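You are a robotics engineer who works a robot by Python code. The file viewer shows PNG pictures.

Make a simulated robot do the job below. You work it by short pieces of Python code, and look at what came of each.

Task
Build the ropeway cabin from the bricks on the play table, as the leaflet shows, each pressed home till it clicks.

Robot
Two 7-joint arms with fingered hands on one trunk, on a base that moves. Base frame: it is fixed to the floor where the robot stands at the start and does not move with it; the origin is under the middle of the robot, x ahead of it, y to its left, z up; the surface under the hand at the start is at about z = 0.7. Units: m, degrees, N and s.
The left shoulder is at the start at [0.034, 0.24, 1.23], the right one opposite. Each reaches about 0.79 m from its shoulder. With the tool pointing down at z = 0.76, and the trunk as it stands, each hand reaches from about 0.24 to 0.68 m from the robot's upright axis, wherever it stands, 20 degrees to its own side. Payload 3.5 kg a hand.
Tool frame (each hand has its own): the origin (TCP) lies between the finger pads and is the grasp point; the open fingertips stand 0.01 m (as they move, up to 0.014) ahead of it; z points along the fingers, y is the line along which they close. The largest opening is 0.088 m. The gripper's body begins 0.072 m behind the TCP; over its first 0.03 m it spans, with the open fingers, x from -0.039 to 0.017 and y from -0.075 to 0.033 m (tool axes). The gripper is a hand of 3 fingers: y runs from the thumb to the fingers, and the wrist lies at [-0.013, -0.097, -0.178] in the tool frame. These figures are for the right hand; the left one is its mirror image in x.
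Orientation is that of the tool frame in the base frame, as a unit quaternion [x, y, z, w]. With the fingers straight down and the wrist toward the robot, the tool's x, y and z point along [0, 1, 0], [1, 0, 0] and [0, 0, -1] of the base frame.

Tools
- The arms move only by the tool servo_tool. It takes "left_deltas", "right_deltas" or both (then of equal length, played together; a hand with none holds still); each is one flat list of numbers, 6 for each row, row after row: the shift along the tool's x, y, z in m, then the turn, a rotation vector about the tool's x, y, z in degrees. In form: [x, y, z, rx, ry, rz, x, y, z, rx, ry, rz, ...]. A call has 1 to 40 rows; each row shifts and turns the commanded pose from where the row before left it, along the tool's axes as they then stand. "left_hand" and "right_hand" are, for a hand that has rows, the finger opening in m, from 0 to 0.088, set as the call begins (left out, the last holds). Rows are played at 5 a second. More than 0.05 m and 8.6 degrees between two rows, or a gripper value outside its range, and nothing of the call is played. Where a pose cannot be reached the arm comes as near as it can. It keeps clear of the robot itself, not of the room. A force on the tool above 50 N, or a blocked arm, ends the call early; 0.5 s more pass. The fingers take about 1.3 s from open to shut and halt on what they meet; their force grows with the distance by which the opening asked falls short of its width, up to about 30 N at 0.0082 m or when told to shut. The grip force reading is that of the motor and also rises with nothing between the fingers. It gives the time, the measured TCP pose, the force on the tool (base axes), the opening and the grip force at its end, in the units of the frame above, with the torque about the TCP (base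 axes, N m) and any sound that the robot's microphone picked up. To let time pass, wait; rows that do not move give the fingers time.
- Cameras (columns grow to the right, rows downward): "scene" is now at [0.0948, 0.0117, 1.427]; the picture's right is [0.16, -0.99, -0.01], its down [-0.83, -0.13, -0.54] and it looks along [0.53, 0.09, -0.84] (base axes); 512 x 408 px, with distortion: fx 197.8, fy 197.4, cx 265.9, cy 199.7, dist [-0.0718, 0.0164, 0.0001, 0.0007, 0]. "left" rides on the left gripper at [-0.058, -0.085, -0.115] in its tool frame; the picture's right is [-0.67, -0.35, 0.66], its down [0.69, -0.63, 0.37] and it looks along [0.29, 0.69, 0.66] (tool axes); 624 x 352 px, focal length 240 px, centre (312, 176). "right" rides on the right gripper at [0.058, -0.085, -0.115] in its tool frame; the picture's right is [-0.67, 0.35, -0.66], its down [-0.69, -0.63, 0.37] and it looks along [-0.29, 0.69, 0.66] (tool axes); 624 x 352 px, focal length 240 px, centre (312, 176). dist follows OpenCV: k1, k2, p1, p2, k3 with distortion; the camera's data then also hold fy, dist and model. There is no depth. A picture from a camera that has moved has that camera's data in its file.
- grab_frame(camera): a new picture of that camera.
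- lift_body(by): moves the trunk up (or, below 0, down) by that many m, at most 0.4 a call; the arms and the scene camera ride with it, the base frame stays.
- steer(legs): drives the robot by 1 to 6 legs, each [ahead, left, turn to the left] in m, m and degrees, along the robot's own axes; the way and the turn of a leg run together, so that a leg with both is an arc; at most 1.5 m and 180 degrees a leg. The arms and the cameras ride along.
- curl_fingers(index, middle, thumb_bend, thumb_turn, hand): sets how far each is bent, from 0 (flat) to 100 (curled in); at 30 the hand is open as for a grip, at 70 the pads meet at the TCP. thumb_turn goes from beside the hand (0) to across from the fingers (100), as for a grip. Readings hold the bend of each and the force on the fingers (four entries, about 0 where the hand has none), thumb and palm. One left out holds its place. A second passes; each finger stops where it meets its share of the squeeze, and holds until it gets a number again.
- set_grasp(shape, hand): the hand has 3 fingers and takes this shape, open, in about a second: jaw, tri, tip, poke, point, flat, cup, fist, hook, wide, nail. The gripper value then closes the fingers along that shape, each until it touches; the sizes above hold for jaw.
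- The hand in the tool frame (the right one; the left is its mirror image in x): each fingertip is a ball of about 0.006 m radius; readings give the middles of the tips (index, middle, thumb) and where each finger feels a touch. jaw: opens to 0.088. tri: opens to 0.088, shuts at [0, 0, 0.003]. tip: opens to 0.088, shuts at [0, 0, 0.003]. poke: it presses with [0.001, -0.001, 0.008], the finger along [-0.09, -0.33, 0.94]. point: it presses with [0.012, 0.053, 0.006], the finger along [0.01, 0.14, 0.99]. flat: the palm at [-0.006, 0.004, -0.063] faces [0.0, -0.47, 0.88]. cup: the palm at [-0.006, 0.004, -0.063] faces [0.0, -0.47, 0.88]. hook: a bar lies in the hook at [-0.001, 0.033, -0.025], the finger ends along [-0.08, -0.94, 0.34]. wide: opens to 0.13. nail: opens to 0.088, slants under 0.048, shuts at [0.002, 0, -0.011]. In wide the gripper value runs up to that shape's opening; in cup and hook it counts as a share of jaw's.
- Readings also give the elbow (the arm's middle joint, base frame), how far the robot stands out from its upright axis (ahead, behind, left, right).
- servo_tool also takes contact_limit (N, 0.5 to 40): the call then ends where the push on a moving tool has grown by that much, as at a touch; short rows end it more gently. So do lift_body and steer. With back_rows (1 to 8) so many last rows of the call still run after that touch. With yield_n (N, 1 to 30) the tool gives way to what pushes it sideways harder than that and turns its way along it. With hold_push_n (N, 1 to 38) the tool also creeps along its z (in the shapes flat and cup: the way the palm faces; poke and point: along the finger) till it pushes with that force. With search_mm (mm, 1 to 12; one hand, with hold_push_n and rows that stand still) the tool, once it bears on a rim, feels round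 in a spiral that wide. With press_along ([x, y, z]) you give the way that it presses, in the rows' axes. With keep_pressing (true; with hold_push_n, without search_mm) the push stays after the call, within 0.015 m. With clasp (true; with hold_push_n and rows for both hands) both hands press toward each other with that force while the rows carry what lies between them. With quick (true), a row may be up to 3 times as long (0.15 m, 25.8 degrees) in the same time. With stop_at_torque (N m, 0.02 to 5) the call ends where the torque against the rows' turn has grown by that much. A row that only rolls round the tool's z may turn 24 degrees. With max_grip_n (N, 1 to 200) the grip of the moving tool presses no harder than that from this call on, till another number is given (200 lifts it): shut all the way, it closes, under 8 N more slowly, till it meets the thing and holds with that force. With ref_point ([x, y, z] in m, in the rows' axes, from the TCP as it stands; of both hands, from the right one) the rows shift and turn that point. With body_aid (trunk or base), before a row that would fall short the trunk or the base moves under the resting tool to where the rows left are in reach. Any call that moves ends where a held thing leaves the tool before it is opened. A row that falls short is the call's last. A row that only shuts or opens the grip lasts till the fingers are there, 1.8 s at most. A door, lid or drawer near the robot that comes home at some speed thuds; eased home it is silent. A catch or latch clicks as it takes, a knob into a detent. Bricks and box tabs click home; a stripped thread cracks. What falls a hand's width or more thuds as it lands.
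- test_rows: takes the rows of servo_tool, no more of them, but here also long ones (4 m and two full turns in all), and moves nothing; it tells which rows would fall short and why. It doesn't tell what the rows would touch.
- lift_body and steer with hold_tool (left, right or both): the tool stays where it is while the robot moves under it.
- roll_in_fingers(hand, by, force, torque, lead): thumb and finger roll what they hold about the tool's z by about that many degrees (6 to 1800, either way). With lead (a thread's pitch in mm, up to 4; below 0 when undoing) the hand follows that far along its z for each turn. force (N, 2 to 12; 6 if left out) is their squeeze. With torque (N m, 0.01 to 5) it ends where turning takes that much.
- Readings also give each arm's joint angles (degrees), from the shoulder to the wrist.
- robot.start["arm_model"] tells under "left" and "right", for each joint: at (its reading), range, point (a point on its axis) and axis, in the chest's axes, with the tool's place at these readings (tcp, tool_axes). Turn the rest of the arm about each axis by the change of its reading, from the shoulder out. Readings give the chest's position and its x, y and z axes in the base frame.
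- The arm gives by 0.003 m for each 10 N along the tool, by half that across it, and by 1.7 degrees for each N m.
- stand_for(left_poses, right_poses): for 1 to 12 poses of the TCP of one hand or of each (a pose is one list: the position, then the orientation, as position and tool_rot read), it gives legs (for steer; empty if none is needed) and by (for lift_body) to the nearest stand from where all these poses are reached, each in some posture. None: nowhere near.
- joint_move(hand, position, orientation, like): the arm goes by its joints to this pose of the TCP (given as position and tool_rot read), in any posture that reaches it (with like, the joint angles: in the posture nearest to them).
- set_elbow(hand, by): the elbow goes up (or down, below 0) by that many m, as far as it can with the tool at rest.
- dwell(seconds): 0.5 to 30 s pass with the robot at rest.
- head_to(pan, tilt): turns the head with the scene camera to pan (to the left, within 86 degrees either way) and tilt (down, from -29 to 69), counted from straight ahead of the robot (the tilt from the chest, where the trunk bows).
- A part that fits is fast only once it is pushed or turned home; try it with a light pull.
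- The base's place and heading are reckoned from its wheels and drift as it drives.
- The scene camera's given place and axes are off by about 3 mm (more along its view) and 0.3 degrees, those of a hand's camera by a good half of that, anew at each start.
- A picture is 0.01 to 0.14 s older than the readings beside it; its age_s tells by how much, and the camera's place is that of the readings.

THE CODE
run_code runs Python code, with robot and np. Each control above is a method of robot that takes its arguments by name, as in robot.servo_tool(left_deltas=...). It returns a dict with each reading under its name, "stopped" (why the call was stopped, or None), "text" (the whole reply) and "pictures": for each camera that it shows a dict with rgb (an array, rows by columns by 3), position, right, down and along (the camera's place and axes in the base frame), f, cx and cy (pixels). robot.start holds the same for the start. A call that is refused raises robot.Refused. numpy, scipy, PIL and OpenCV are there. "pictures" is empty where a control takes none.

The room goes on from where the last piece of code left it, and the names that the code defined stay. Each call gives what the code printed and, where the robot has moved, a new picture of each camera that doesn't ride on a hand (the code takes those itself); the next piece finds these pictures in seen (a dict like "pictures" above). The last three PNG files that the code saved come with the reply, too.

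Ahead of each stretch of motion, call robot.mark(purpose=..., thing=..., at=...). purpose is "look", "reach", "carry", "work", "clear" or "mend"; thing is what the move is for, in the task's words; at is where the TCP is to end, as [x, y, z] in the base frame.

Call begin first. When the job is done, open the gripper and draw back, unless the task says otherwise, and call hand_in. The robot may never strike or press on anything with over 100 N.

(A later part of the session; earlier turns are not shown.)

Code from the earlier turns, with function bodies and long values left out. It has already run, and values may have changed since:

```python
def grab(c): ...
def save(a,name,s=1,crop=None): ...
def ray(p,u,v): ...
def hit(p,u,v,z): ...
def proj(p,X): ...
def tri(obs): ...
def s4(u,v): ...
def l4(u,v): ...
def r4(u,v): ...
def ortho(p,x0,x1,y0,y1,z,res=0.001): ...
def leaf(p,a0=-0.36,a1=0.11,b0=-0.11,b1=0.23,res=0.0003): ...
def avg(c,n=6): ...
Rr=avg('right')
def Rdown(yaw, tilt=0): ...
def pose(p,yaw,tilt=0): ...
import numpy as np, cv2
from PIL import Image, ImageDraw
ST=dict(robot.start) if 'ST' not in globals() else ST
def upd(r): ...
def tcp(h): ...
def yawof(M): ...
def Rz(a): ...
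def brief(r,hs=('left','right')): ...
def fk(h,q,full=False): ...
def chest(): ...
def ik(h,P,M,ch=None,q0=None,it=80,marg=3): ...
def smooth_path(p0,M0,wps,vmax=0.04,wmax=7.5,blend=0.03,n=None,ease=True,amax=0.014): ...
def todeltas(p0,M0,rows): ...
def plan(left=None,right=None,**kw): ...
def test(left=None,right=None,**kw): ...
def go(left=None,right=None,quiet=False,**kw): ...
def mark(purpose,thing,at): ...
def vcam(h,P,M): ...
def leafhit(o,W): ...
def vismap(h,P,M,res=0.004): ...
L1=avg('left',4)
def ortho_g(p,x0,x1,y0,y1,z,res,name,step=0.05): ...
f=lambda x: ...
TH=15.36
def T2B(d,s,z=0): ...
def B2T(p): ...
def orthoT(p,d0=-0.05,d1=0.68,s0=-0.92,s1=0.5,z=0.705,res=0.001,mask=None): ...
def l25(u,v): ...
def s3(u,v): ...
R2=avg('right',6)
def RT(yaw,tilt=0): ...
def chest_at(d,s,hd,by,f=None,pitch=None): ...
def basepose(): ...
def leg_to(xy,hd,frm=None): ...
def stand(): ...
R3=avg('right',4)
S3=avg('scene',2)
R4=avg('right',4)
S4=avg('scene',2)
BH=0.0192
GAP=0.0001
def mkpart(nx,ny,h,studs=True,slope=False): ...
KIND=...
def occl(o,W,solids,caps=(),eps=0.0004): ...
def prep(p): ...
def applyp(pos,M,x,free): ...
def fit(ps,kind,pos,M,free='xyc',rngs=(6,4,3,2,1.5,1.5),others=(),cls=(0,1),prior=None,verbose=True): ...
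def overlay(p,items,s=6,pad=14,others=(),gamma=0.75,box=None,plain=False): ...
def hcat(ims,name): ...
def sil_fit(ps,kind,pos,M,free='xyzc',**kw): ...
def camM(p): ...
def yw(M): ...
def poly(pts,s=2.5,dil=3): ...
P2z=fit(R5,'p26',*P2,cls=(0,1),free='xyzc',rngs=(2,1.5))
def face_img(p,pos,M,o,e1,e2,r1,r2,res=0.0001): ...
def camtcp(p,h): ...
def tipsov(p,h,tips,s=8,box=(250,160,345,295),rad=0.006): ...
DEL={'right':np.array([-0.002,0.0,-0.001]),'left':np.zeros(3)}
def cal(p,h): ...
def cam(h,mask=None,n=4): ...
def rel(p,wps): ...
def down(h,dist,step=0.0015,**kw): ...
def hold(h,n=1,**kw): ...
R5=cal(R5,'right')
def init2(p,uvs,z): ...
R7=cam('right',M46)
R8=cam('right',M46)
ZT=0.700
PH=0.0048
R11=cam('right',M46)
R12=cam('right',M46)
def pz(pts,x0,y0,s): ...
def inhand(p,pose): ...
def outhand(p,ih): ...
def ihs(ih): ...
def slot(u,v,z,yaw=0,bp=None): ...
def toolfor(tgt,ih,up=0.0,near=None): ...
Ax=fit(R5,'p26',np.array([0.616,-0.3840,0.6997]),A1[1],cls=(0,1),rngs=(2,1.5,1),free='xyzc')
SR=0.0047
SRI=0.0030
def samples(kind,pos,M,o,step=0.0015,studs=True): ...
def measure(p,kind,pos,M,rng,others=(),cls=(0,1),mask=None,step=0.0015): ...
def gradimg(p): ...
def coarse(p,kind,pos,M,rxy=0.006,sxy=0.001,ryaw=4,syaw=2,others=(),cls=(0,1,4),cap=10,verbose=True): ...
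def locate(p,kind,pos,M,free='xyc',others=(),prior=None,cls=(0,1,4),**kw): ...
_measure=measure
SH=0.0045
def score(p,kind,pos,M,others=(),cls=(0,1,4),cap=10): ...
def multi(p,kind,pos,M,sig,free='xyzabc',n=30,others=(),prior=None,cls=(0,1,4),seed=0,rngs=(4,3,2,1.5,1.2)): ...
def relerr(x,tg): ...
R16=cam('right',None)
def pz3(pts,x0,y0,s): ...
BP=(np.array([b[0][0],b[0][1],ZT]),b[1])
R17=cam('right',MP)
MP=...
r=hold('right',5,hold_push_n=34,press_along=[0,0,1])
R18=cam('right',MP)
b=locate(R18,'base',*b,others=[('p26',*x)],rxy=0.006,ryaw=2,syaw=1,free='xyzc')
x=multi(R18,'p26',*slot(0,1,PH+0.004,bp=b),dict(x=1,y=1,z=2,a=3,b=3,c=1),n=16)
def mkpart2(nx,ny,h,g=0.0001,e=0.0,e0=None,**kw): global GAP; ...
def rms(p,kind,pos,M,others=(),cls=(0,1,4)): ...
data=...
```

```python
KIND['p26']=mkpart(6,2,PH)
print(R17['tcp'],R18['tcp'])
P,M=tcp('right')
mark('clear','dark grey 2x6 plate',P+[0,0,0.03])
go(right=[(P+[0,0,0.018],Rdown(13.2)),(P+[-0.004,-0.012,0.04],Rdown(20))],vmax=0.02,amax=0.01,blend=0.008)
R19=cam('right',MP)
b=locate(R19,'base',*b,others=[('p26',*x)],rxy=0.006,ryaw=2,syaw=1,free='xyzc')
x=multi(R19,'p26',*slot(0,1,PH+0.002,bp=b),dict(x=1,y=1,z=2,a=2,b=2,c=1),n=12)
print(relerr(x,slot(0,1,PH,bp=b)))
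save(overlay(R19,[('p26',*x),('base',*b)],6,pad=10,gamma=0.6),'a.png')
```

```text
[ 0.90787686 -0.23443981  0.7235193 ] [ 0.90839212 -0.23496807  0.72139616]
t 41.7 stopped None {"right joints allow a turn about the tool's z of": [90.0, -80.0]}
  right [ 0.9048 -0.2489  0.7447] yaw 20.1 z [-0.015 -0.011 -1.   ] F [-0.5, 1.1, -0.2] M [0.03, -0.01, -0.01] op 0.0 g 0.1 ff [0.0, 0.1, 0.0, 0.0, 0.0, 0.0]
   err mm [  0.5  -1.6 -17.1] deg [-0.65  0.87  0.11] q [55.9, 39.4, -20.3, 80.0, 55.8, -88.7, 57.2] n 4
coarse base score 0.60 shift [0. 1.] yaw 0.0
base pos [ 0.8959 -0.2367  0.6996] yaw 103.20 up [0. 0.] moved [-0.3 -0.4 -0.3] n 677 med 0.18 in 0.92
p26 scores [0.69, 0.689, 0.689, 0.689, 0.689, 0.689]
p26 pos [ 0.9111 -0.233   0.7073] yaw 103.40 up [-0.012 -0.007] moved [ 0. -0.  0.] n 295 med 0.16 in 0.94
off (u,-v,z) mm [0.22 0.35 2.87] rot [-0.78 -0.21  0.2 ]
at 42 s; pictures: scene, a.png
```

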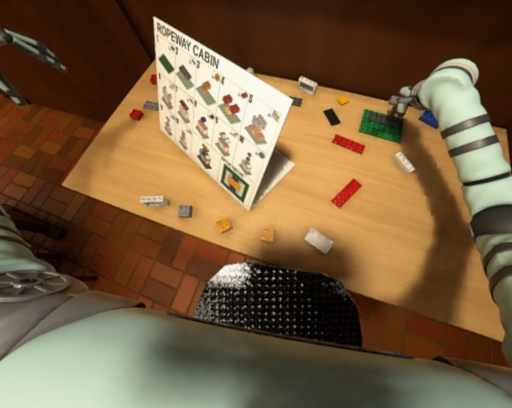

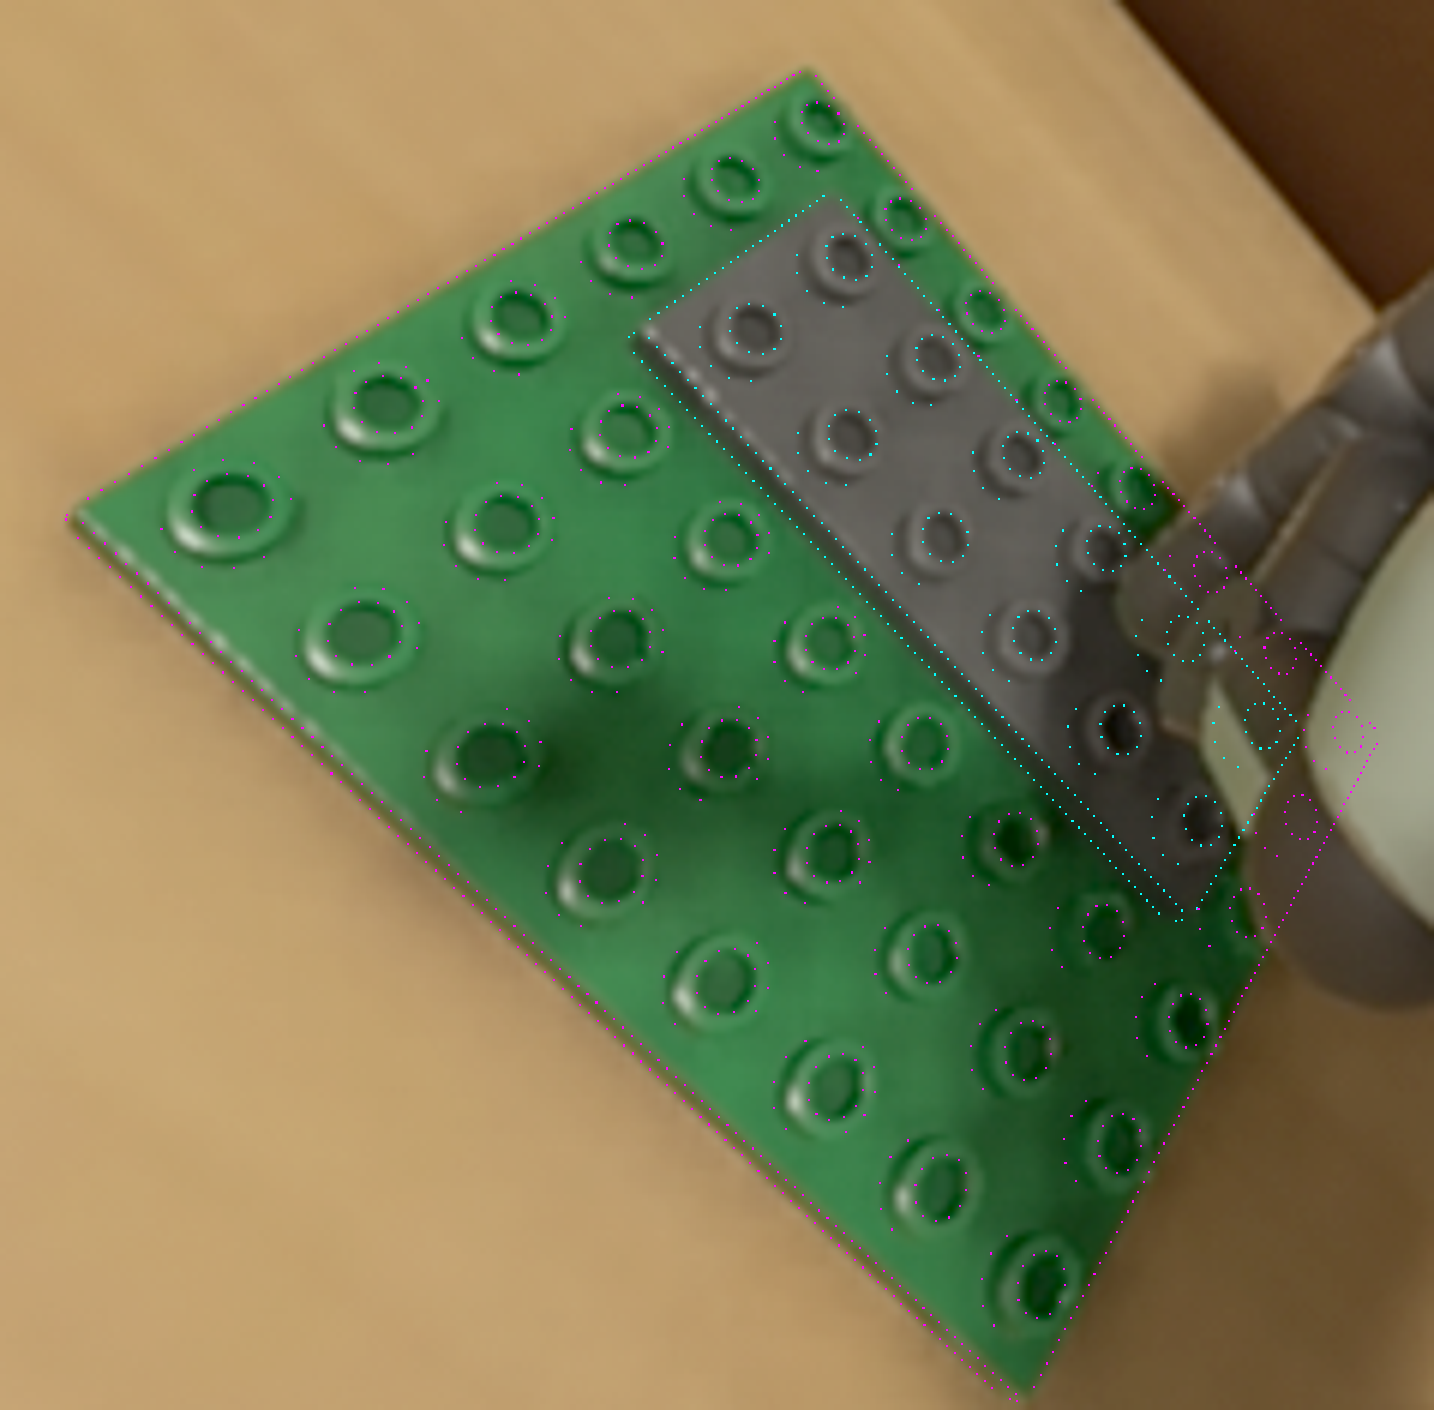

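```python
for nm,p,z0 in (('after',R19,0.0025),('under load',R18,0.0025),('before',R16,0.0058)):
    b_=locate(p,'base',*b,others=[('p26',*x)],rxy=0.002,ryaw=0,free='xyzc',verbose=False)
    b4=fit(p,'base',*b_,others=[('p26',*slot(0,1,PH+z0,bp=b_))],free='xyzabc',cls=(4,),rngs=(1.2,1.2,1.2))
    x4=fit(p,'p26',*slot(0,1,PH+z0,bp=b4),free='z',cls=(4,),rngs=(1.5,1.2,1.2)); print(nm,relerr(x4,slot(0,1,PH,bp=b4)))
    x4=fit(p,'p26',*x4,free='xyz',cls=(4,),rngs=(1.2,1.2)); print(nm,relerr(x4,slot(0,1,PH,bp=b4)))
# side view of the near face
ims=[]
for p in (R19,R16):
    b_=locate(p,'base',*b,others=[('p26',*x)],rxy=0.002,ryaw=0,free='xyzc',verbose=False)
    im=face_img(p,*slot(0,1,PH,bp=b_),[0,0.0159,0],[-1,0,0],[0,0,1],(-0.055,0.055),(-0.008,0.016),0.00008)
    im=(np.clip((im/255.)**0.55,0,1)*255).astype(np.uint8); 
    for z in (0,0.0048,0.0064,0.0096): im[int((0.016-z)/0.00008),::12]=(255,255,0)
    ims.append(im)
save(np.vstack(ims),'a.png')
```

```text
base pos [ 0.8959 -0.2367  0.6996] yaw 103.20 up [0. 0.] moved [-0.  0. -0.] n 677 med 0.18 in 0.92
base pos [ 0.8957 -0.2367  0.7004] yaw 103.11 up [-0.011  0.006] moved [-0.2  0.   0.7] n 373 med 0.28 in 0.92
p26 pos [ 0.9112 -0.233   0.7069] yaw 103.11 up [-0.011  0.006] moved [ 0.   0.  -0.9] n 110 med 0.42 in 0.95
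after off (u,-v,z) mm [0.01 0.01 1.62] rot [0. 0. 0.]
p26 pos [ 0.9117 -0.233   0.7063] yaw 103.11 up [-0.011  0.006] moved [ 0.5  0.  -0.7] n 110 med 0.40 in 0.92
after off (u,-v,z) mm [-0.08 -0.45  0.97] rot [0. 0. 0.]
base pos [ 0.8962 -0.2374  0.6999] yaw 103.27 up [0. 0.] moved [0.3 0.4 0.3] n 580 med 0.22 in 0.90
base pos [ 0.896  -0.2372  0.7003] yaw 103.34 up [-0.002  0.004] moved [-0.2  0.2  0.4] n 343 med 0.27 in 0.89
p26 pos [ 0.9116 -0.2335  0.7067] yaw 103.34 up [-0.002  0.004] moved [ 0.   0.  -0.9] n 62 med 0.35 in 0.95
under load off (u,-v,z) mm [0.   0.   1.58] rot [0. 0. 0.]
p26 pos [ 0.9116 -0.2336  0.7067] yaw 103.34 up [-0.002  0.004] moved [ 0.  -0.2 -0. ] n 62 med 0.29 in 0.97
under load off (u,-v,z) mm [-0.16  0.    1.55] rot [0. 0. 0.]
base pos [ 0.896  -0.2374  0.7002] yaw 103.33 up [0. 0.] moved [0.1 0.3 0.6] n 637 med 0.19 in 0.91
base pos [ 0.8959 -0.2373  0.7009] yaw 103.37 up [-0.012  0.002] moved [-0.1  0.1  0.6] n 375 med 0.27 in 0.90
p26 pos [ 0.9114 -0.2336  0.7113] yaw 103.37 up [-0.012  0.002] moved [ 0.   0.  -0.4] n 120 med 0.30 in 0.91
before off (u,-v,z) mm [0.   0.   5.45] rot [0. 0. 0.]
p26 pos [ 0.9118 -0.2336  0.7107] yaw 103.37 up [-0.012  0.002] moved [ 0.4 -0.  -0.6] n 120 med 0.29 in 0.88
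before off (u,-v,z) mm [-0.11 -0.39  4.85] rot [0. 0. 0.]
base pos [ 0.8959 -0.2367  0.6996] yaw 103.20 up [0. 0.] moved [-0.  0. -0.] n 677 med 0.18 in 0.92
base pos [ 0.896  -0.2374  0.7002] yaw 103.33 up [0. 0.] moved [0.1 0.3 0.6] n 637 med 0.19 in 0.91
at 42 s; pictures: a.png
```

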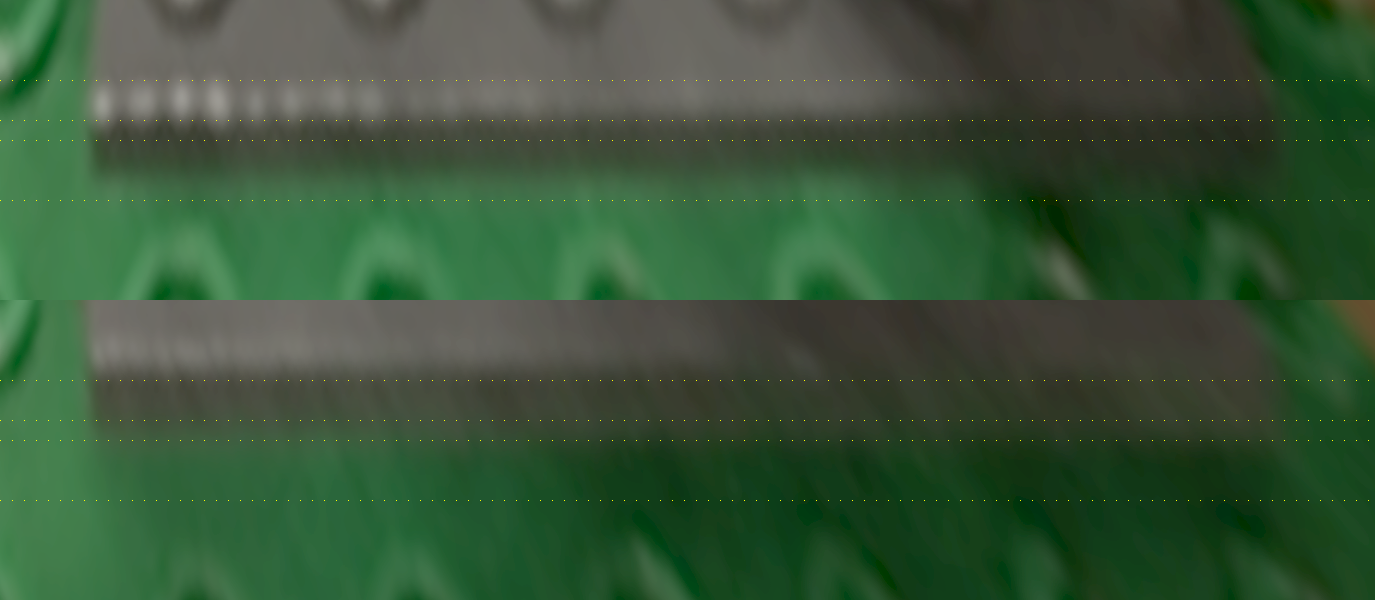

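```python
lib4=r'''
PH=0.0064; RB=0.0008; GAP=0.0002
def mkkinds():
    KIND.update(base=mkpart(8,6,PH),p26=mkpart(6,2,PH),p24=mkpart(4,2,PH),b22=mkpart(2,2,BH),b24=mkpart(4,2,BH),win=mkpart(4,1,2*BH),slope=mkpart(4,2,BH,slope=True),tile=mkpart(2,2,PH,studs=False))
mkkinds()
def samples(kind,pos,M,o,step=0.0015,studs=True):
    k=KIND[kind]; ol=M.T@(o-pos); vis=k['N']@ol>k['D']-RB; P=[];T=[];C=[]
    for (i,j),fs in k['E'].items():
        if not vis[fs].any(): continue
        a,b=k['V'][i],k['V'][j]; l=np.linalg.norm(b-a); n=max(1,int((l-0.003)/step)); e=(b-a)/l
        t=((0.0015+(np.arange(n)+0.5)/n*(l-0.003))/l)[:,None]
        n1,n2=k['N'][fs]; bis=(n1+n2)/(1+n1@n2); Q=a+t*(b-a)-RB*bis
        if vis[fs].all(): Q=Q+RB*bis/np.linalg.norm(bis)
        else:
            nn=np.cross(e,ol-Q[0]); nn/=np.linalg.norm(nn); nn*=np.sign(nn@bis); Q=Q+RB*nn
        P+=list(Q);T+=[e]*n;C+=[0 if not vis[fs].all() else 1]*n
    if studs and len(k['S']):
        an=np.arange(12)*np.pi/6; r=np.c_[np.cos(an),np.sin(an),0*an]; tt=np.c_[-r[:,1],r[:,0],0*an]
        for s in k['S']:
            cs=r[:,:2]@(ol[:2]-s)/np.linalg.norm(ol[:2]-s)
            P+=list(np.r_[s,k['h']+SH]+SRI*r);T+=list(tt);C+=[4]*12
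            m=cs>0.3; P+=list(np.r_[s,k['h']]+SR*r[m]);T+=list(tt[m]);C+=[3]*m.sum()
    return np.array(P),np.array(T),np.array(C)
_occl=occl if '_occl' not in globals() else _occl
def occl(o,W,solids,caps=(),eps=0.0016): return _occl(o,W,solids,caps,eps)
CW={0:1.,1:0.35,2:0.5,3:0.5,4:0.7}
def measure(p,kind,pos,M,rng,others=(),cls=(0,1),mask=None,step=0.0015):
    P,uv,n,w,C=_measure(p,kind,pos,M,rng,others,cls,mask,step)
    return P,uv,n,w*np.array([CW[c] for c in C]),C
'''
open('lib4.py','w').write(lib4); exec(lib4)
data=[(R5,'p26',np.array([0.6161,-0.3842,0.6985]),Ax[1],()),(R8,'p26',np.array([0.5951,-0.3889,0.6985]),Rz(161.43),()),(R11,'p26',np.array([0.5955,-0.3876,0.6985]),Rz(161.93),()),(R19,'base',np.array([0.8959,-0.2367,0.6985]),Rz(103.2),[('p26',np.array([0.9112,-0.233,0.705]),Rz(103.2))]),(R19,'p26',np.array([0.9112,-0.233,0.705]),Rz(103.2),()),(R16,'base',np.array([0.896,-0.2374,0.6985]),Rz(103.3),[('p26',np.array([0.9112,-0.2336,0.709]),Rz(103.2))])]
for RB,GAP,SH,SRI in [(0.0004,0.0002,0.0045,0.003),(0.0008,0.0001,0.0045,0.003),(0.0008,0.0002,0.0045,0.003),(0.0012,0.0001,0.0045,0.003),(0.0008,0.0002,0.004,0.003),(0.0008,0.0002,0.0035,0.003),(0.0008,0.0002,0.004,0.0028),(0.0012,0.0002,0.004,0.003),(0.0008,0.0004,0.004,0.003)]:
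    mkkinds(); tot=[];zs=[];dz=[]
    for p,k,pos,M,ot in data:
        xx=fit(p,k,pos,M,free='xyzc',rngs=(1.5,1.2,1.2),cls=(0,1,4),others=ot,verbose=False); tot.append(rms(p,k,*xx,others=ot)); zs.append(xx[0][2])
    tot=np.array(tot); print(RB,GAP,SH,SRI,'rms',np.sqrt(tot[:,0]/tot[:,1]).round(2),np.sqrt(tot[:,0].sum()/tot[:,1].sum()).round(3),np.round(zs,4),round((zs[4]-zs[3])*1000,2))
```

```text
0.0004 0.0002 0.0045 0.003 rms [0.25 0.38 0.38 0.34 0.39 0.32] 0.338 [0.6986 0.6974 0.6978 0.6984 0.7061 0.699 ] 7.64
0.0008 0.0001 0.0045 0.003 rms [0.26 0.39 0.39 0.35 0.39 0.34] 0.348 [0.6986 0.6977 0.6981 0.6985 0.7061 0.699 ] 7.6
0.0008 0.0002 0.0045 0.003 rms [0.27 0.41 0.4  0.33 0.4  0.33] 0.346 [0.6991 0.6984 0.6989 0.6987 0.7061 0.6992] 7.46
0.0012 0.0001 0.0045 0.003 rms [0.28 0.4  0.4  0.34 0.4  0.35] 0.355 [0.6991 0.699  0.6993 0.6987 0.7059 0.6992] 7.17
0.0008 0.0002 0.004 0.003 rms [0.21 0.37 0.36 0.32 0.38 0.32] 0.324 [0.6992 0.6989 0.6991 0.6988 0.7066 0.6994] 7.78
0.0008 0.0002 0.0035 0.003 rms [0.21 0.33 0.34 0.33 0.37 0.34] 0.322 [0.6994 0.6993 0.6995 0.6989 0.7069 0.6996] 7.97
0.0008 0.0002 0.004 0.0028 rms [0.23 0.32 0.32 0.28 0.34 0.3 ] 0.292 [0.6993 0.6991 0.6993 0.6989 0.7063 0.6995] 7.44
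0.0012 0.0002 0.004 0.003 rms [0.25 0.39 0.38 0.31 0.39 0.32] 0.333 [0.6997 0.6998 0.7003 0.6991 0.7067 0.6996] 7.64
0.0008 0.0004 0.004 0.003 rms [0.29 0.39 0.37 0.31 0.4  0.32] 0.335 [0.7001 0.7001 0.7006 0.6993 0.7072 0.6999] 7.91
at 42 s; pictures: none, as the robot has not moved
```

```python
for RB,GAP,SH,SRI in [(0.0008,0.0001,0.004,0.0026),(0.0008,0.0001,0.0045,0.0026),(0.0008,0.0001,0.0036,0.0026),(0.0008,0.0001,0.004,0.0024),(0.0005,0.0001,0.004,0.0026),(0.0012,0.0001,0.004,0.0026),(0.0008,0.0000,0.004,0.0027),(0.0008,0.0001,0.004,0.0027),(0.0008,0.0001,0.0036,0.0028)]:
    mkkinds(); tot=[];zs=[];dz=[]
    for p,k,pos,M,ot in data:
        xx=fit(p,k,pos,M,free='xyzc',rngs=(1.5,1.2,1.2),cls=(0,1,4),others=ot,verbose=False); tot.append(rms(p,k,*xx,others=ot)); zs.append(xx)
    tot=np.array(tot); print(RB,GAP,SH,SRI,'rms',np.sqrt(tot[:,0]/tot[:,1]).round(2),np.sqrt(tot[:,0].sum()/tot[:,1].sum()).round(3),np.round([z[0][2] for z in zs],4),relerr(zs[4],slot(0,1,PH,bp=zs[3])))
RB,GAP,SH,SRI=0.0008,0.0001,0.004,0.0027; mkkinds()
for p,k,pos,M,ot in data:
    xx=fit(p,k,pos,M,free='xyzc',rngs=(1.5,1.2,1.2),cls=(0,1,4),others=ot,verbose=False)
    P,uv,n,w,C=measure(p,k,*xx,1.5,ot,(0,1,3,4)); W=P@xx[1].T+xx[0]; r=((uv-proj(p,W))*n).sum(1)
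    cen=np.array([KIND[k]['S'][np.argmin(np.linalg.norm(KIND[k]['S']-q[:2],axis=1))] for q in P]); cen=np.where((C>=3)[:,None],np.c_[cen,P[:,2]],[0,0,PH/2])
    sg=np.sign(((proj(p,W)-proj(p,cen@xx[1].T+xx[0]))*n).sum(1))
    print(k,{c:round(float(np.average((r*sg)[C==c],weights=w[C==c]+1e-9)),2) for c in (0,1,3,4) if (C==c).any()})
```

```text
0.0008 0.0001 0.004 0.0026 rms [0.33 0.31 0.31 0.33 0.33 0.34] 0.329 [0.6989 0.6988 0.6989 0.6986 0.706  0.6992] off (u,-v,z) mm [0.29 0.46 1.05] rot [ 0.    0.   -0.17]
0.0008 0.0001 0.0045 0.0026 rms [0.31 0.35 0.34 0.33 0.4  0.35] 0.342 [0.6988 0.6983 0.6984 0.6984 0.7054 0.699 ] off (u,-v,z) mm [0.26 0.32 0.64] rot [ 0.    0.   -0.03]
0.0008 0.0001 0.0036 0.0026 rms [0.35 0.31 0.32 0.35 0.29 0.36] 0.339 [0.6989 0.6991 0.6992 0.6987 0.7064 0.6993] off (u,-v,z) mm [0.32 0.55 1.25] rot [ 0.    0.   -0.18]
0.0008 0.0001 0.004 0.0024 rms [0.37 0.33 0.34 0.38 0.37 0.38] 0.368 [0.6989 0.6988 0.6989 0.6985 0.7061 0.6991] off (u,-v,z) mm [0.36 0.54 1.21] rot [ 0.    0.   -0.28]
0.0005 0.0001 0.004 0.0026 rms [0.35 0.33 0.33 0.34 0.33 0.35] 0.339 [0.6984 0.6984 0.6984 0.6984 0.7058 0.699 ] off (u,-v,z) mm [0.3  0.4  1.05] rot [ 0.    0.   -0.17]
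0.0012 0.0001 0.004 0.0026 rms [0.32 0.31 0.33 0.32 0.32 0.34] 0.327 [0.6995 0.6994 0.6996 0.6989 0.7062 0.6994] off (u,-v,z) mm [0.29 0.51 0.91] rot [ 0.    0.   -0.12]
0.0008 0.0 0.004 0.0027 rms [0.3  0.32 0.32 0.32 0.32 0.33] 0.322 [0.6984 0.6983 0.6984 0.6984 0.7057 0.6989] off (u,-v,z) mm [0.25 0.33 0.95] rot [ 0.    0.   -0.12]
0.0008 0.0001 0.004 0.0027 rms [0.29 0.31 0.31 0.31 0.32 0.33] 0.311 [0.6989 0.6988 0.6989 0.6986 0.706  0.6992] off (u,-v,z) mm [0.26 0.41 0.99] rot [ 0.    0.   -0.14]
0.0008 0.0001 0.0036 0.0028 rms [0.24 0.31 0.31 0.32 0.3  0.34] 0.309 [0.699  0.699  0.6991 0.6988 0.7064 0.6994] off (u,-v,z) mm [0.25 0.49 1.14] rot [ 0.    0.   -0.15]
p26 {0: -0.08, 1: 0.31, 3: -0.03, 4: 0.4}
p26 {0: -0.12, 1: 0.52, 3: -0.34, 4: 0.04}
p26 {0: -0.09, 1: 0.6, 3: -0.24, 4: 0.04}
base {0: -0.11, 1: 0.49, 3: -0.03, 4: 0.16}
p26 {0: 0.03, 1: 0.54, 3: 0.08, 4: -0.02}
base {0: -0.08, 1: 0.52, 3: -0.05, 4: 0.22}
at 42 s; pictures: none, as the robot has not moved
```

```python
RB,GAP,SH,SRI=0.0008,0.0001,0.0042,0.0028; mkkinds()
lib4b=lib4[lib4.index('def samples'):lib4.index('_occl=')].replace("if vis[fs].all(): Q=Q+RB*bis/np.linalg.norm(bis)","if vis[fs].all():\n            mm=bis if abs(n1[2]-n2[2])<0.5 else (n1*0.3+n2 if n1[2]>n2[2] else n1+n2*0.3); Q=Q+RB*mm/np.linalg.norm(mm)")
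exec(lib4b)
DEL['right']=np.array([-0.0014,-0.0012,-0.0022])
R19=cal(R19,'right')
b=locate(R19,'base',np.array([0.8959,-0.2367,0.7]),Rz(103.2),others=[('p26',*slot(0,1,PH))],rxy=0.003,ryaw=0,free='xyzc'); BP=(b[0]*[1,1,0]+[0,0,ZT],b[1])
x=fit(R19,'p26',*slot(0,1,PH,bp=b),free='xyzc',rngs=(1.5,1.2,1.2),cls=(0,1,4)); print(relerr(x,slot(0,1,PH,bp=b)))
PARTS={}
R4c=cal(R4,'right'); R3c=cal(R3,'right'); R0c=cal(Rr,'right'); R2c=cal(R2,'right')
PARTS['B']=('p26',)+locate(R4c,'p26',T2B(0.517,-0.15,ZT),Rz(TH+90),rxy=0.012,cls=(0,))
PARTS['P1']=('p26',)+locate(R4c,'p26',T2B(0.398,-0.375,ZT),Rz(96),rxy=0.008)
PARTS['K']=('p24',)+locate(R4c,'p24',T2B(0.486,-0.306,ZT),Rz(TH+35),rxy=0.012,ryaw=12,cls=(0,))
PARTS['W3']=('win',)+locate(R4c,'win',T2B(0.575,-0.2,ZT),Rz(TH+70),rxy=0.015,ryaw=16,cls=(0,))
PARTS['y1']=('b22',)+locate(S4,'b22',T2B(0.063,-0.238,ZT),Rz(TH+7),rxy=0.012,ryaw=12,cls=(0,))
PARTS['y2']=('b22',)+locate(S4,'b22',T2B(0.053,-0.12,ZT),Rz(TH+45),rxy=0.012,ryaw=12,cls=(0,))
PARTS['gF']=('b22',)+locate(S4,'b22',T2B(0.05,0.0,ZT),Rz(TH+15),rxy=0.012,ryaw=12,cls=(0,))
PARTS['WF']=('win',)+locate(S4,'win',T2B(0.045,0.085,ZT),Rz(TH+110),rxy=0.015,ryaw=12,cls=(0,))
PARTS['S1']=('slope',)+locate(S4,'slope',T2B(0.087,-0.36,ZT),Rz(TH-90-15),rxy=0.012,ryaw=12,cls=(0,))
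for k,(kd,pos,M) in PARTS.items(): print(k,B2T(pos).round(3),round(yw(M)-TH,1))
hcat([overlay(R4c,[PARTS[k] for k in('B','P1','K','W3')],4),overlay(S4,[PARTS[k] for k in('y1','y2','gF','WF','S1')],4.5)],'a.png')
```

```text
coarse base score 0.60 shift [-1.  0.] yaw 0.0
base pos [ 0.8946 -0.2366  0.6998] yaw 103.21 up [0. 0.] moved [-0.3  0.1 -0.2] n 672 med 0.14 in 1.00
p26 pos [ 0.9099 -0.2327  0.7071] yaw 103.14 up [0. 0.] moved [-0.3  0.2  0.9] n 289 med 0.16 in 0.99
off (u,-v,z) mm [0.23 0.25 0.9 ] rot [ 0.    0.   -0.07]
coarse p26 score 0.81 shift [1. 4.] yaw 2.0
p26 pos [0.8228 0.071  0.7   ] yaw 107.45 up [0. 0.] moved [-0.9 -3.4  0. ] n 130 med 0.24 in 1.00
coarse p26 score 0.70 shift [ 3. -1.] yaw 0.0
p26 pos [ 0.7701 -0.18    0.7   ] yaw 96.31 up [0. 0.] moved [-0.5 -1.   0. ] n 387 med 0.23 in 0.96
coarse p24 score 0.73 shift [ 1. -2.] yaw 2.0
p24 pos [ 0.8379 -0.0892  0.7   ] yaw 52.15 up [0. 0.] moved [2.8 1.  0. ] n 112 med 0.05 in 0.79
coarse win score 0.60 shift [11. 13.] yaw 0.0
win pos [0.9008 0.0485 0.7   ] yaw 86.24 up [0. 0.] moved [-2.1 -2.1  0. ] n 131 med 0.17 in 0.95
coarse b22 score 0.44 shift [ 2. -2.] yaw 0.0
b22 pos [ 0.4114 -0.1359  0.7   ] yaw 15.60 up [0. 0.] moved [1.2 0.7 0. ] n 96 med 0.17 in 0.93
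coarse b22 score 0.62 shift [ 0. -6.] yaw 0.0
b22 pos [ 0.3681 -0.0301  0.7   ] yaw 63.57 up [0. 0.] moved [ 0.7 -0.6  0. ] n 96 med 0.21 in 0.99
coarse b22 score 0.64 shift [ 2. -7.] yaw 8.0
b22 pos [0.3361 0.084  0.7   ] yaw 34.46 up [0. 0.] moved [ 1.5 -0.4  0. ] n 96 med 0.14 in 0.95
coarse win score 0.65 shift [5. 0.] yaw 2.0
win pos [0.3111 0.1704 0.7   ] yaw 124.49 up [0. 0.] moved [ 0.8 -1.6  0. ] n 140 med 0.12 in 0.96
coarse slope score 0.71 shift [ 4. -2.] yaw 0.0
slope pos [ 0.4668 -0.2499  0.7   ] yaw -91.84 up [0. 0.] moved [-0.9 -1.9  0. ] n 130 med 0.08 in 0.99
B [ 0.517 -0.149  0.7  ] 92.1
P1 [ 0.4   -0.378  0.7  ] 81.0
K [ 0.489 -0.308  0.7  ] 36.8
W3 [ 0.587 -0.192  0.7  ] 70.9
y1 [ 0.066 -0.24   0.7  ] 0.2
y2 [ 0.052 -0.127  0.7  ] 48.2
gF [ 0.051 -0.008  0.7  ] 19.1
WF [0.05  0.082 0.7  ] 109.1
S1 [ 0.089 -0.365  0.7  ] -107.2
at 42 s; pictures: a.png
```

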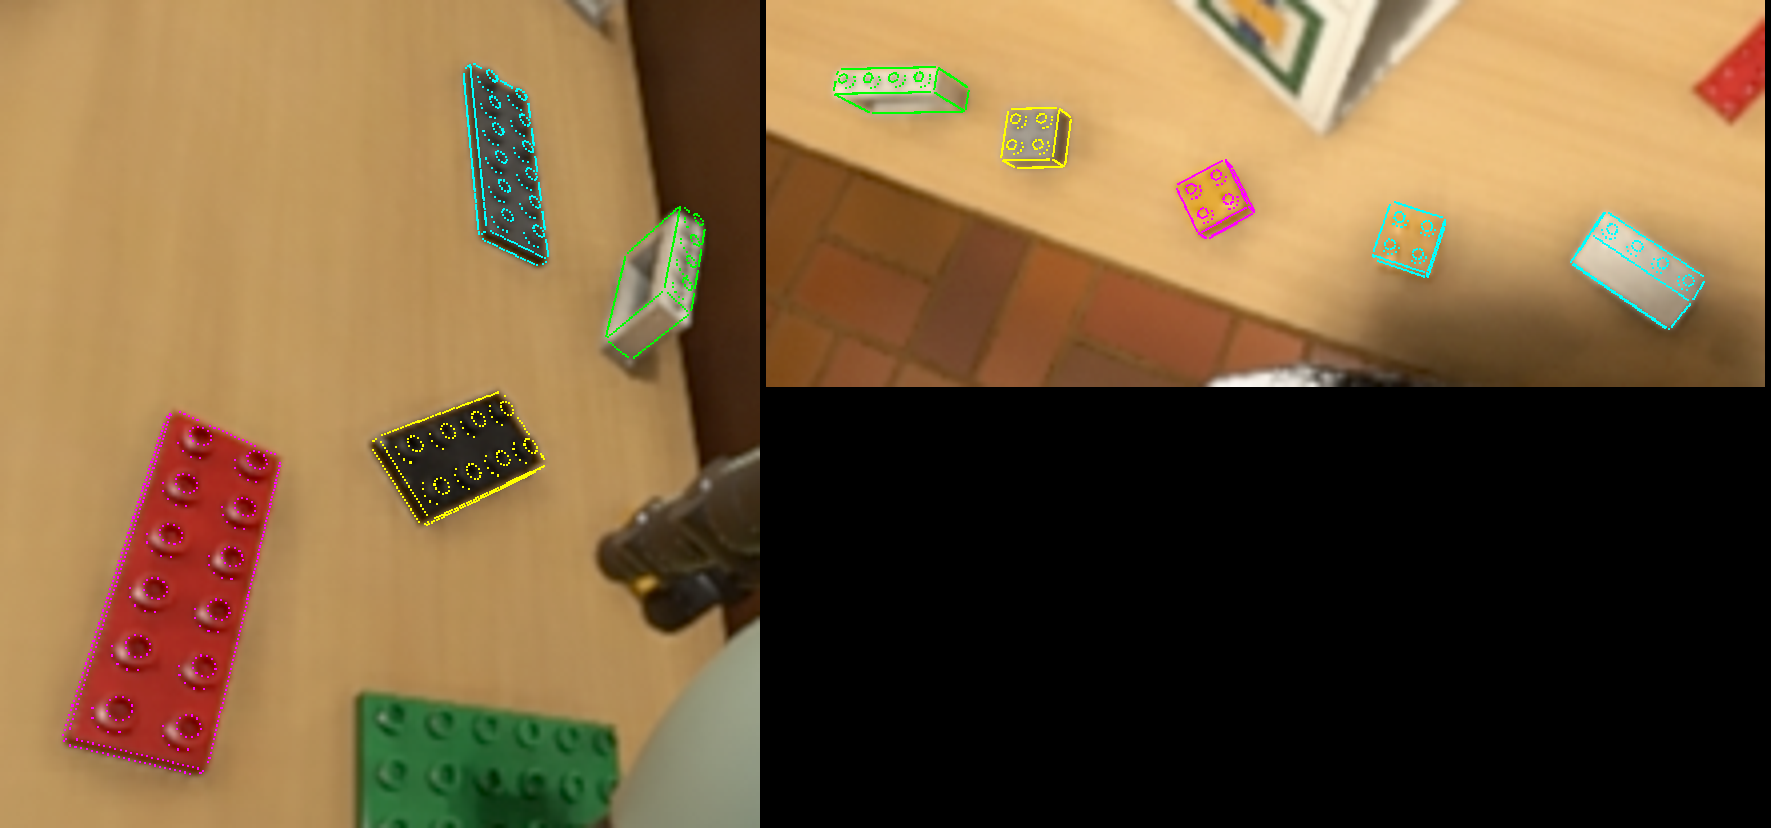

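```python
def hyp(st,P,M):
    """pose (base frame) as the robot would see it from stand st=(d,s,hd) -> equivalent pose at the present stand"""
    p0,h0=basepose(); Q=Rz(h0-(st[2]+TH)); return np.r_[p0,0]+Q@(np.array(P)-T2B(st[0],st[1],0)),Q@M
def tr(h,wps):
    r=robot.test_rows(**{h+'_deltas':todeltas(*tcp(h),wps)}); return r['text'].split('\n'+h+' fingertips')[0]
for st in [(-0.222,-0.30,35),(-0.22,-0.33,30)]:
    print('==',st)
    for nm,p,y in [('B',(0.517,-0.149,0.705),92),('pl90',(0.485,-0.465,0.72),88),('y1',(0.066,-0.24,0.715),0),('y1',(0.066,-0.24,0.715),90),('y2',(0.052,-0.127,0.715),48),('S1',(0.089,-0.365,0.715),73)]:
        P,M=hyp(st,T2B(*p),RT(y)); P0_,M0_=tcp('right')
        print(nm,y,tr('right',[(P0_*[1,1,0]+[-0.1,0,0.8],M0_),(P+[0,0,0.06],M),(P,M)])[:400])
```

```text
== (-0.222, -0.3, 35)
B 92 every row is in reach
pl90 88 every row is in reach
y1 0 right hand would fall short: row 2, 3 (row 2: joint 4, 7 at its end (1 is at the shoulder); short by 0.151 m and 12.0 degrees; the last pose is in reach with the trunk moved by 0.05 m; with body_aid the robot looks for a place from which the rows are in reach)
y1 90 right hand would fall short: row 2, 3 (row 2: joint 4 at its end (1 is at the shoulder); short by 0.147 m and 26.0 degrees; the last pose is in reach with the trunk moved by 0.05 m; with body_aid the robot looks for a place from which the rows are in reach)
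y2 48 every row is in reach
S1 73 right hand would fall short: row 2, 3 (row 2: joint 4 at its end (1 is at the shoulder); short by 0.2 m and 23.0 degrees; the last pose is in reach with the trunk moved by 0.05 m; with body_aid the robot looks for a place from which the rows are in reach)
== (-0.22, -0.33, 30)
B 92 right hand would fall short: row 3 (row 3: the arm is stretched; short by 0.04 m and 0.0 degrees; the last pose is in reach with the trunk moved by -0.1 m; with body_aid the robot looks for a place from which the rows are in reach)
pl90 88 every row is in reach
y1 0 right hand would fall short: row 2, 3 (row 2: the arm would meet the robot's body; short by 0.122 m and 9.0 degrees; another posture of the arm reaches the last pose; with body_aid the robot looks for a place from which the rows are in reach)
y1 90 right hand would fall short: row 2, 3 (row 2: joint 4 at its end (1 is at the shoulder); short by 0.116 m and 22.0 degrees; the last pose is in reach with the trunk moved by 0.05 m; with body_aid the robot looks for a place from which the rows are in reach)
y2 48 every row is in reach
S1 73 right hand would fall short: row 2, 3 (row 2: joint 4 at its end (1 is at the shoulder); short by 0.168 m and 24.0 degrees; the last pose is in reach with the trunk moved by 0.1 m; with body_aid the robot looks for a place from which the rows are in reach)
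at 42 s; pictures: scene
```

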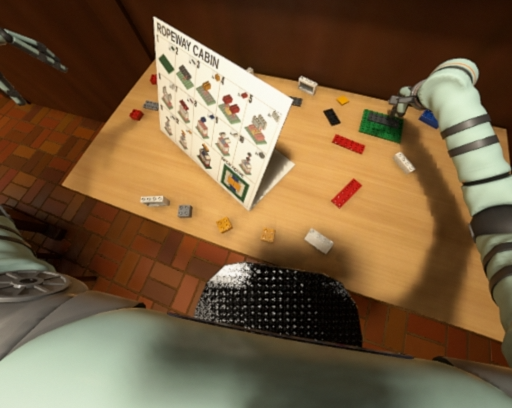

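```python
def br(a,g=0.55): return (np.clip((a/255.)**g,0,1)*255).astype(np.uint8)
hcat([np.array(Image.fromarray(br(p['rgb'][120:320,0:200])).resize((700,700),Image.BICUBIC)) for p in (S3,S4)],'a.png')
save(br(L1['rgb'],0.5),'b.png',1.5)
```

```text
at 42 s; pictures: a.png, b.png
```

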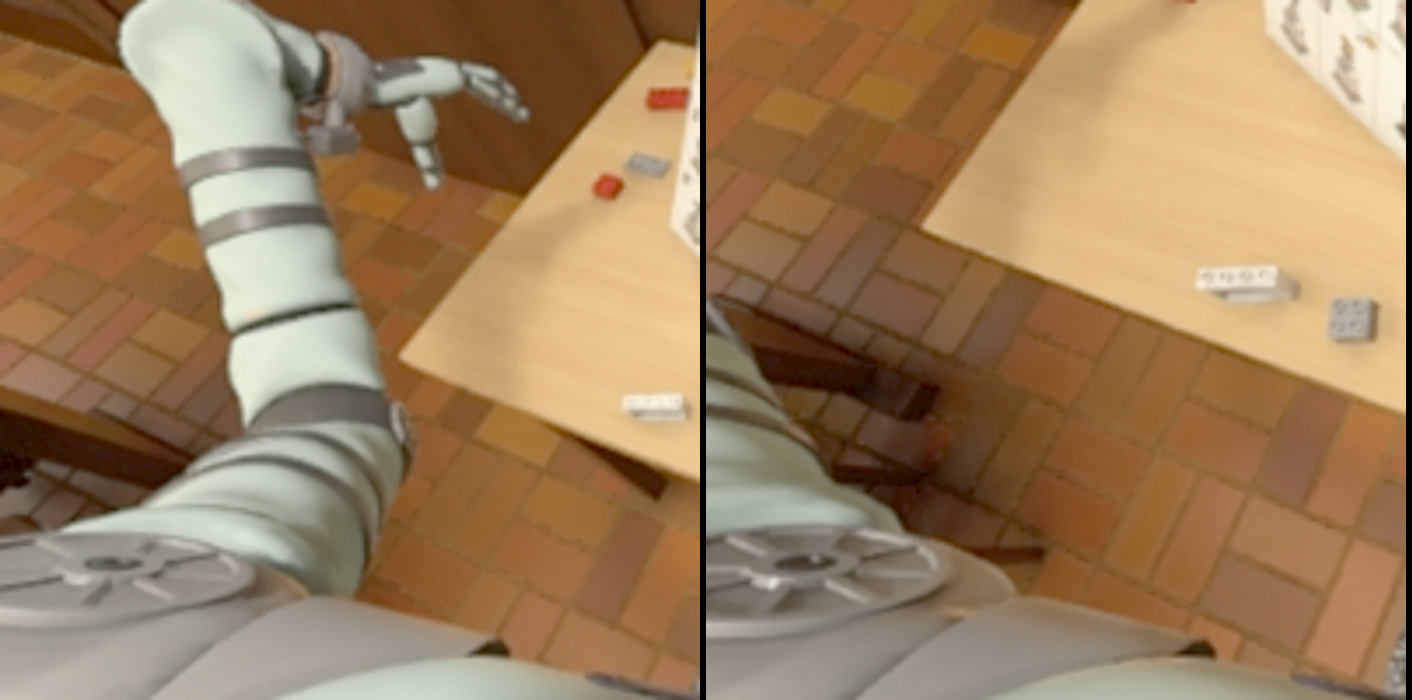

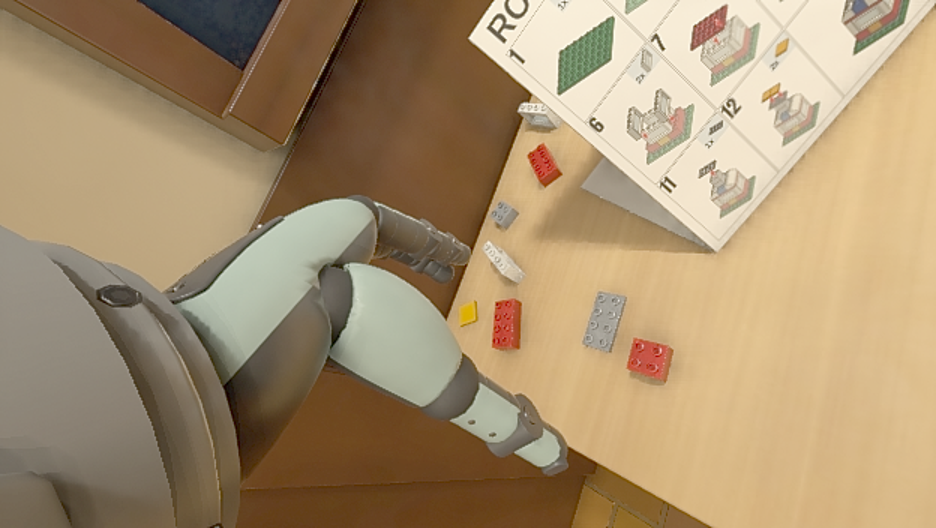

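```python
for uv in [(64,234),(62,255),(95,278),(10,212),(75,278)]:
    print(uv,[B2T(hit(S4,*uv,z)).round(2)[:2] for z in (0,0.2,0.45,0.7)])
for uv in [(0,232),(0,240),(54,252),(5,255),(30,238)]:
    print('S3',uv,[B2T(hit(S3,*uv,z)).round(2)[:2] for z in (0,0.2,0.45,0.7)])
```

```text
(64, 234) [array([-0.28,  1.14]), array([-0.24,  0.9 ]), array([-0.18,  0.61]), array([-0.13,  0.31])]
(62, 255) [array([-0.4 ,  1.06]), array([-0.34,  0.84]), array([-0.26,  0.56]), array([-0.18,  0.28])]
(95, 278) [array([-0.44,  0.75]), array([-0.37,  0.58]), array([-0.28,  0.36]), array([-0.19,  0.15])]
(10, 212) [array([-0.29,  1.67]), array([-0.25,  1.34]), array([-0.19,  0.94]), array([-0.13,  0.54])]
(75, 278) [array([-0.49,  0.88]), array([-0.41,  0.69]), array([-0.31,  0.45]), array([-0.21,  0.2 ])]
S3 (0, 232) [array([-0.31,  2.03]), array([-0.28,  1.7 ]), array([-0.25,  1.29]), array([-0.21,  0.88])]
S3 (0, 240) [array([-0.35,  1.95]), array([-0.32,  1.63]), array([-0.28,  1.24]), array([-0.24,  0.85])]
S3 (54, 252) [array([-0.27,  1.42]), array([-0.25,  1.18]), array([-0.22,  0.88]), array([-0.2 ,  0.58])]
S3 (5, 255) [array([-0.42,  1.78]), array([-0.38,  1.49]), array([-0.33,  1.12]), array([-0.27,  0.76])]
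S3 (30, 238) [array([-0.26,  1.72]), array([-0.24,  1.44]), array([-0.21,  1.09]), array([-0.19,  0.73])]
at 42 s; pictures: none, as the robot has not moved
```

```python
lg=leg_to(T2B(-0.226,-0.29),TH+37); print(lg)
mark('reach','second dark grey 2x6 plate',PARTS['B'][1]+[0,0,0.008])
r=upd(robot.steer(legs=[lg],hold_tool='right')); brief(r); print(stand(),ST['right_elbow'],ST['right_joint angles'])
R20=cam('right',MP)
b=locate(R20,'base',*BP,others=[('p26',*slot(0,1,PH))],rxy=0.012,ryaw=2,syaw=1,free='xyzc')
save(overlay(R20,[('base',*b)],2,box=(0,0,624,352)),'a.png')
```

```text
[0.002142446598148157, 0.046576443929296635, 26.86]
t 46.1 stopped None {}
  left [0.0228 0.4205 0.9731] yaw 32.5 z [ 0.002  0.004 -1.   ] F [-0.1, -0.8, 0.7] M [0.03, -0.01, 0.0] op 0.0876 g 0.0 ff [0.0, 0.0, 0.0, 0.1, 0.0, 0.1]
  right [ 0.9026 -0.2489  0.7448] yaw 20.1 z [-0.02  -0.011 -1.   ] F [0.0, 0.3, 0.6] M [0.01, -0.02, -0.02] op 0.0 g 0.0 ff [0.1, 0.1, 0.0, 0.0, 0.1, 0.1]
[-0.227 -0.294 37.04 ] [0.6134, -0.4986, 0.9118] [3.7, 65.9, 17.9, 94.3, 68.8, -76.3, 54.9]
coarse base score 0.60 shift [0. 0.] yaw 0.0
base pos [ 0.8945 -0.2366  0.7001] yaw 103.42 up [0. 0.] moved [-0.1 -0.1  0.1] n 674 med 0.15 in 1.00
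at 46 s; pictures: scene, a.png
```

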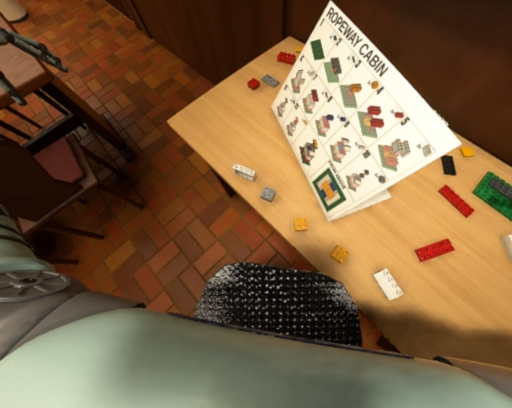

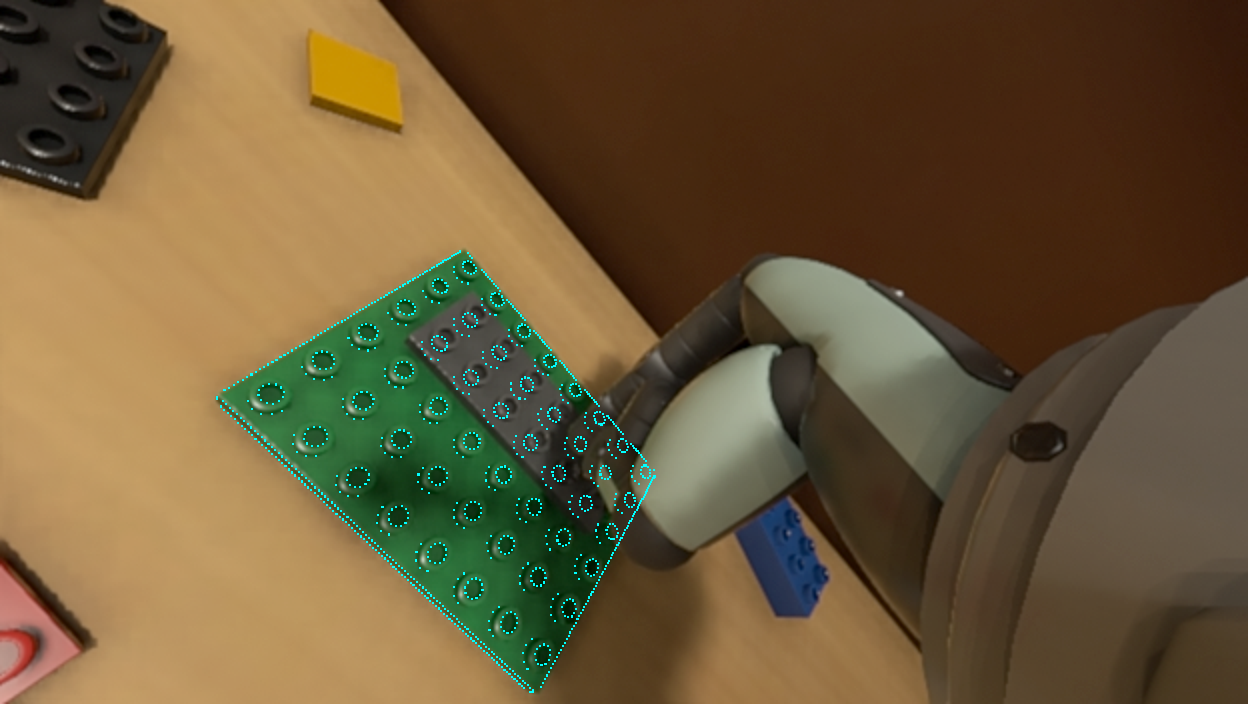

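```python
S8=avg('scene',3)
r=upd(robot.set_grasp(shape='wide',hand='right'))
kd,pos,M=PARTS['B']; G=Rdown(yw(M))
wps=[(T2B(0.475,-0.33,0.775),RT(50)),(pos+[0,0,0.04],G)]
test(right=wps)
go(right=wps,right_hand=0.11)
print(ST['right_fingertips'],B2T(ST['right_elbow']))
R21=cam('right',None)
save(R21,'a.png',2.5)
save(br(orthoT(S8,-1.2,0.8,-0.3,2.2,0.0,0.0025)),'b.png')
```

```text
0.7902082056781046
15 rows: every row is in reach
right fingertips at the last pose, as now bent (base frame): [[0.798, 0.135, 0.75], [0.811, 0.136, 0.748], [0.842, 0.008, 0.749]]
t 50.5 stopped None {"right joints allow a turn about the tool's z of": [160.0, -10.0]}
  right [0.8222 0.0726 0.7422] yaw 107.7 z [-0.004 -0.003 -1.   ] F [-0.6, -0.1, 0.2] M [-0.02, 0.01, -0.02] op 0.1101 g 0.0 ff [0.0, 0.0, 0.0, 0.0, 0.0, 0.1]
   err mm [-0.6  1.6  2.2] deg [-0.15  0.21  0.26] q [64.4, 43.9, -13.8, 46.3, 103.1, -90.5, -34.0] n 15
[[0.0047, 0.0606, -0.0038], [-0.0089, 0.061, -0.0032], [0.0002, -0.0616, -0.0049]] [ 0.28623988 -0.39082044  0.9163    ]
at 50 s; pictures: scene, a.png, b.png
```

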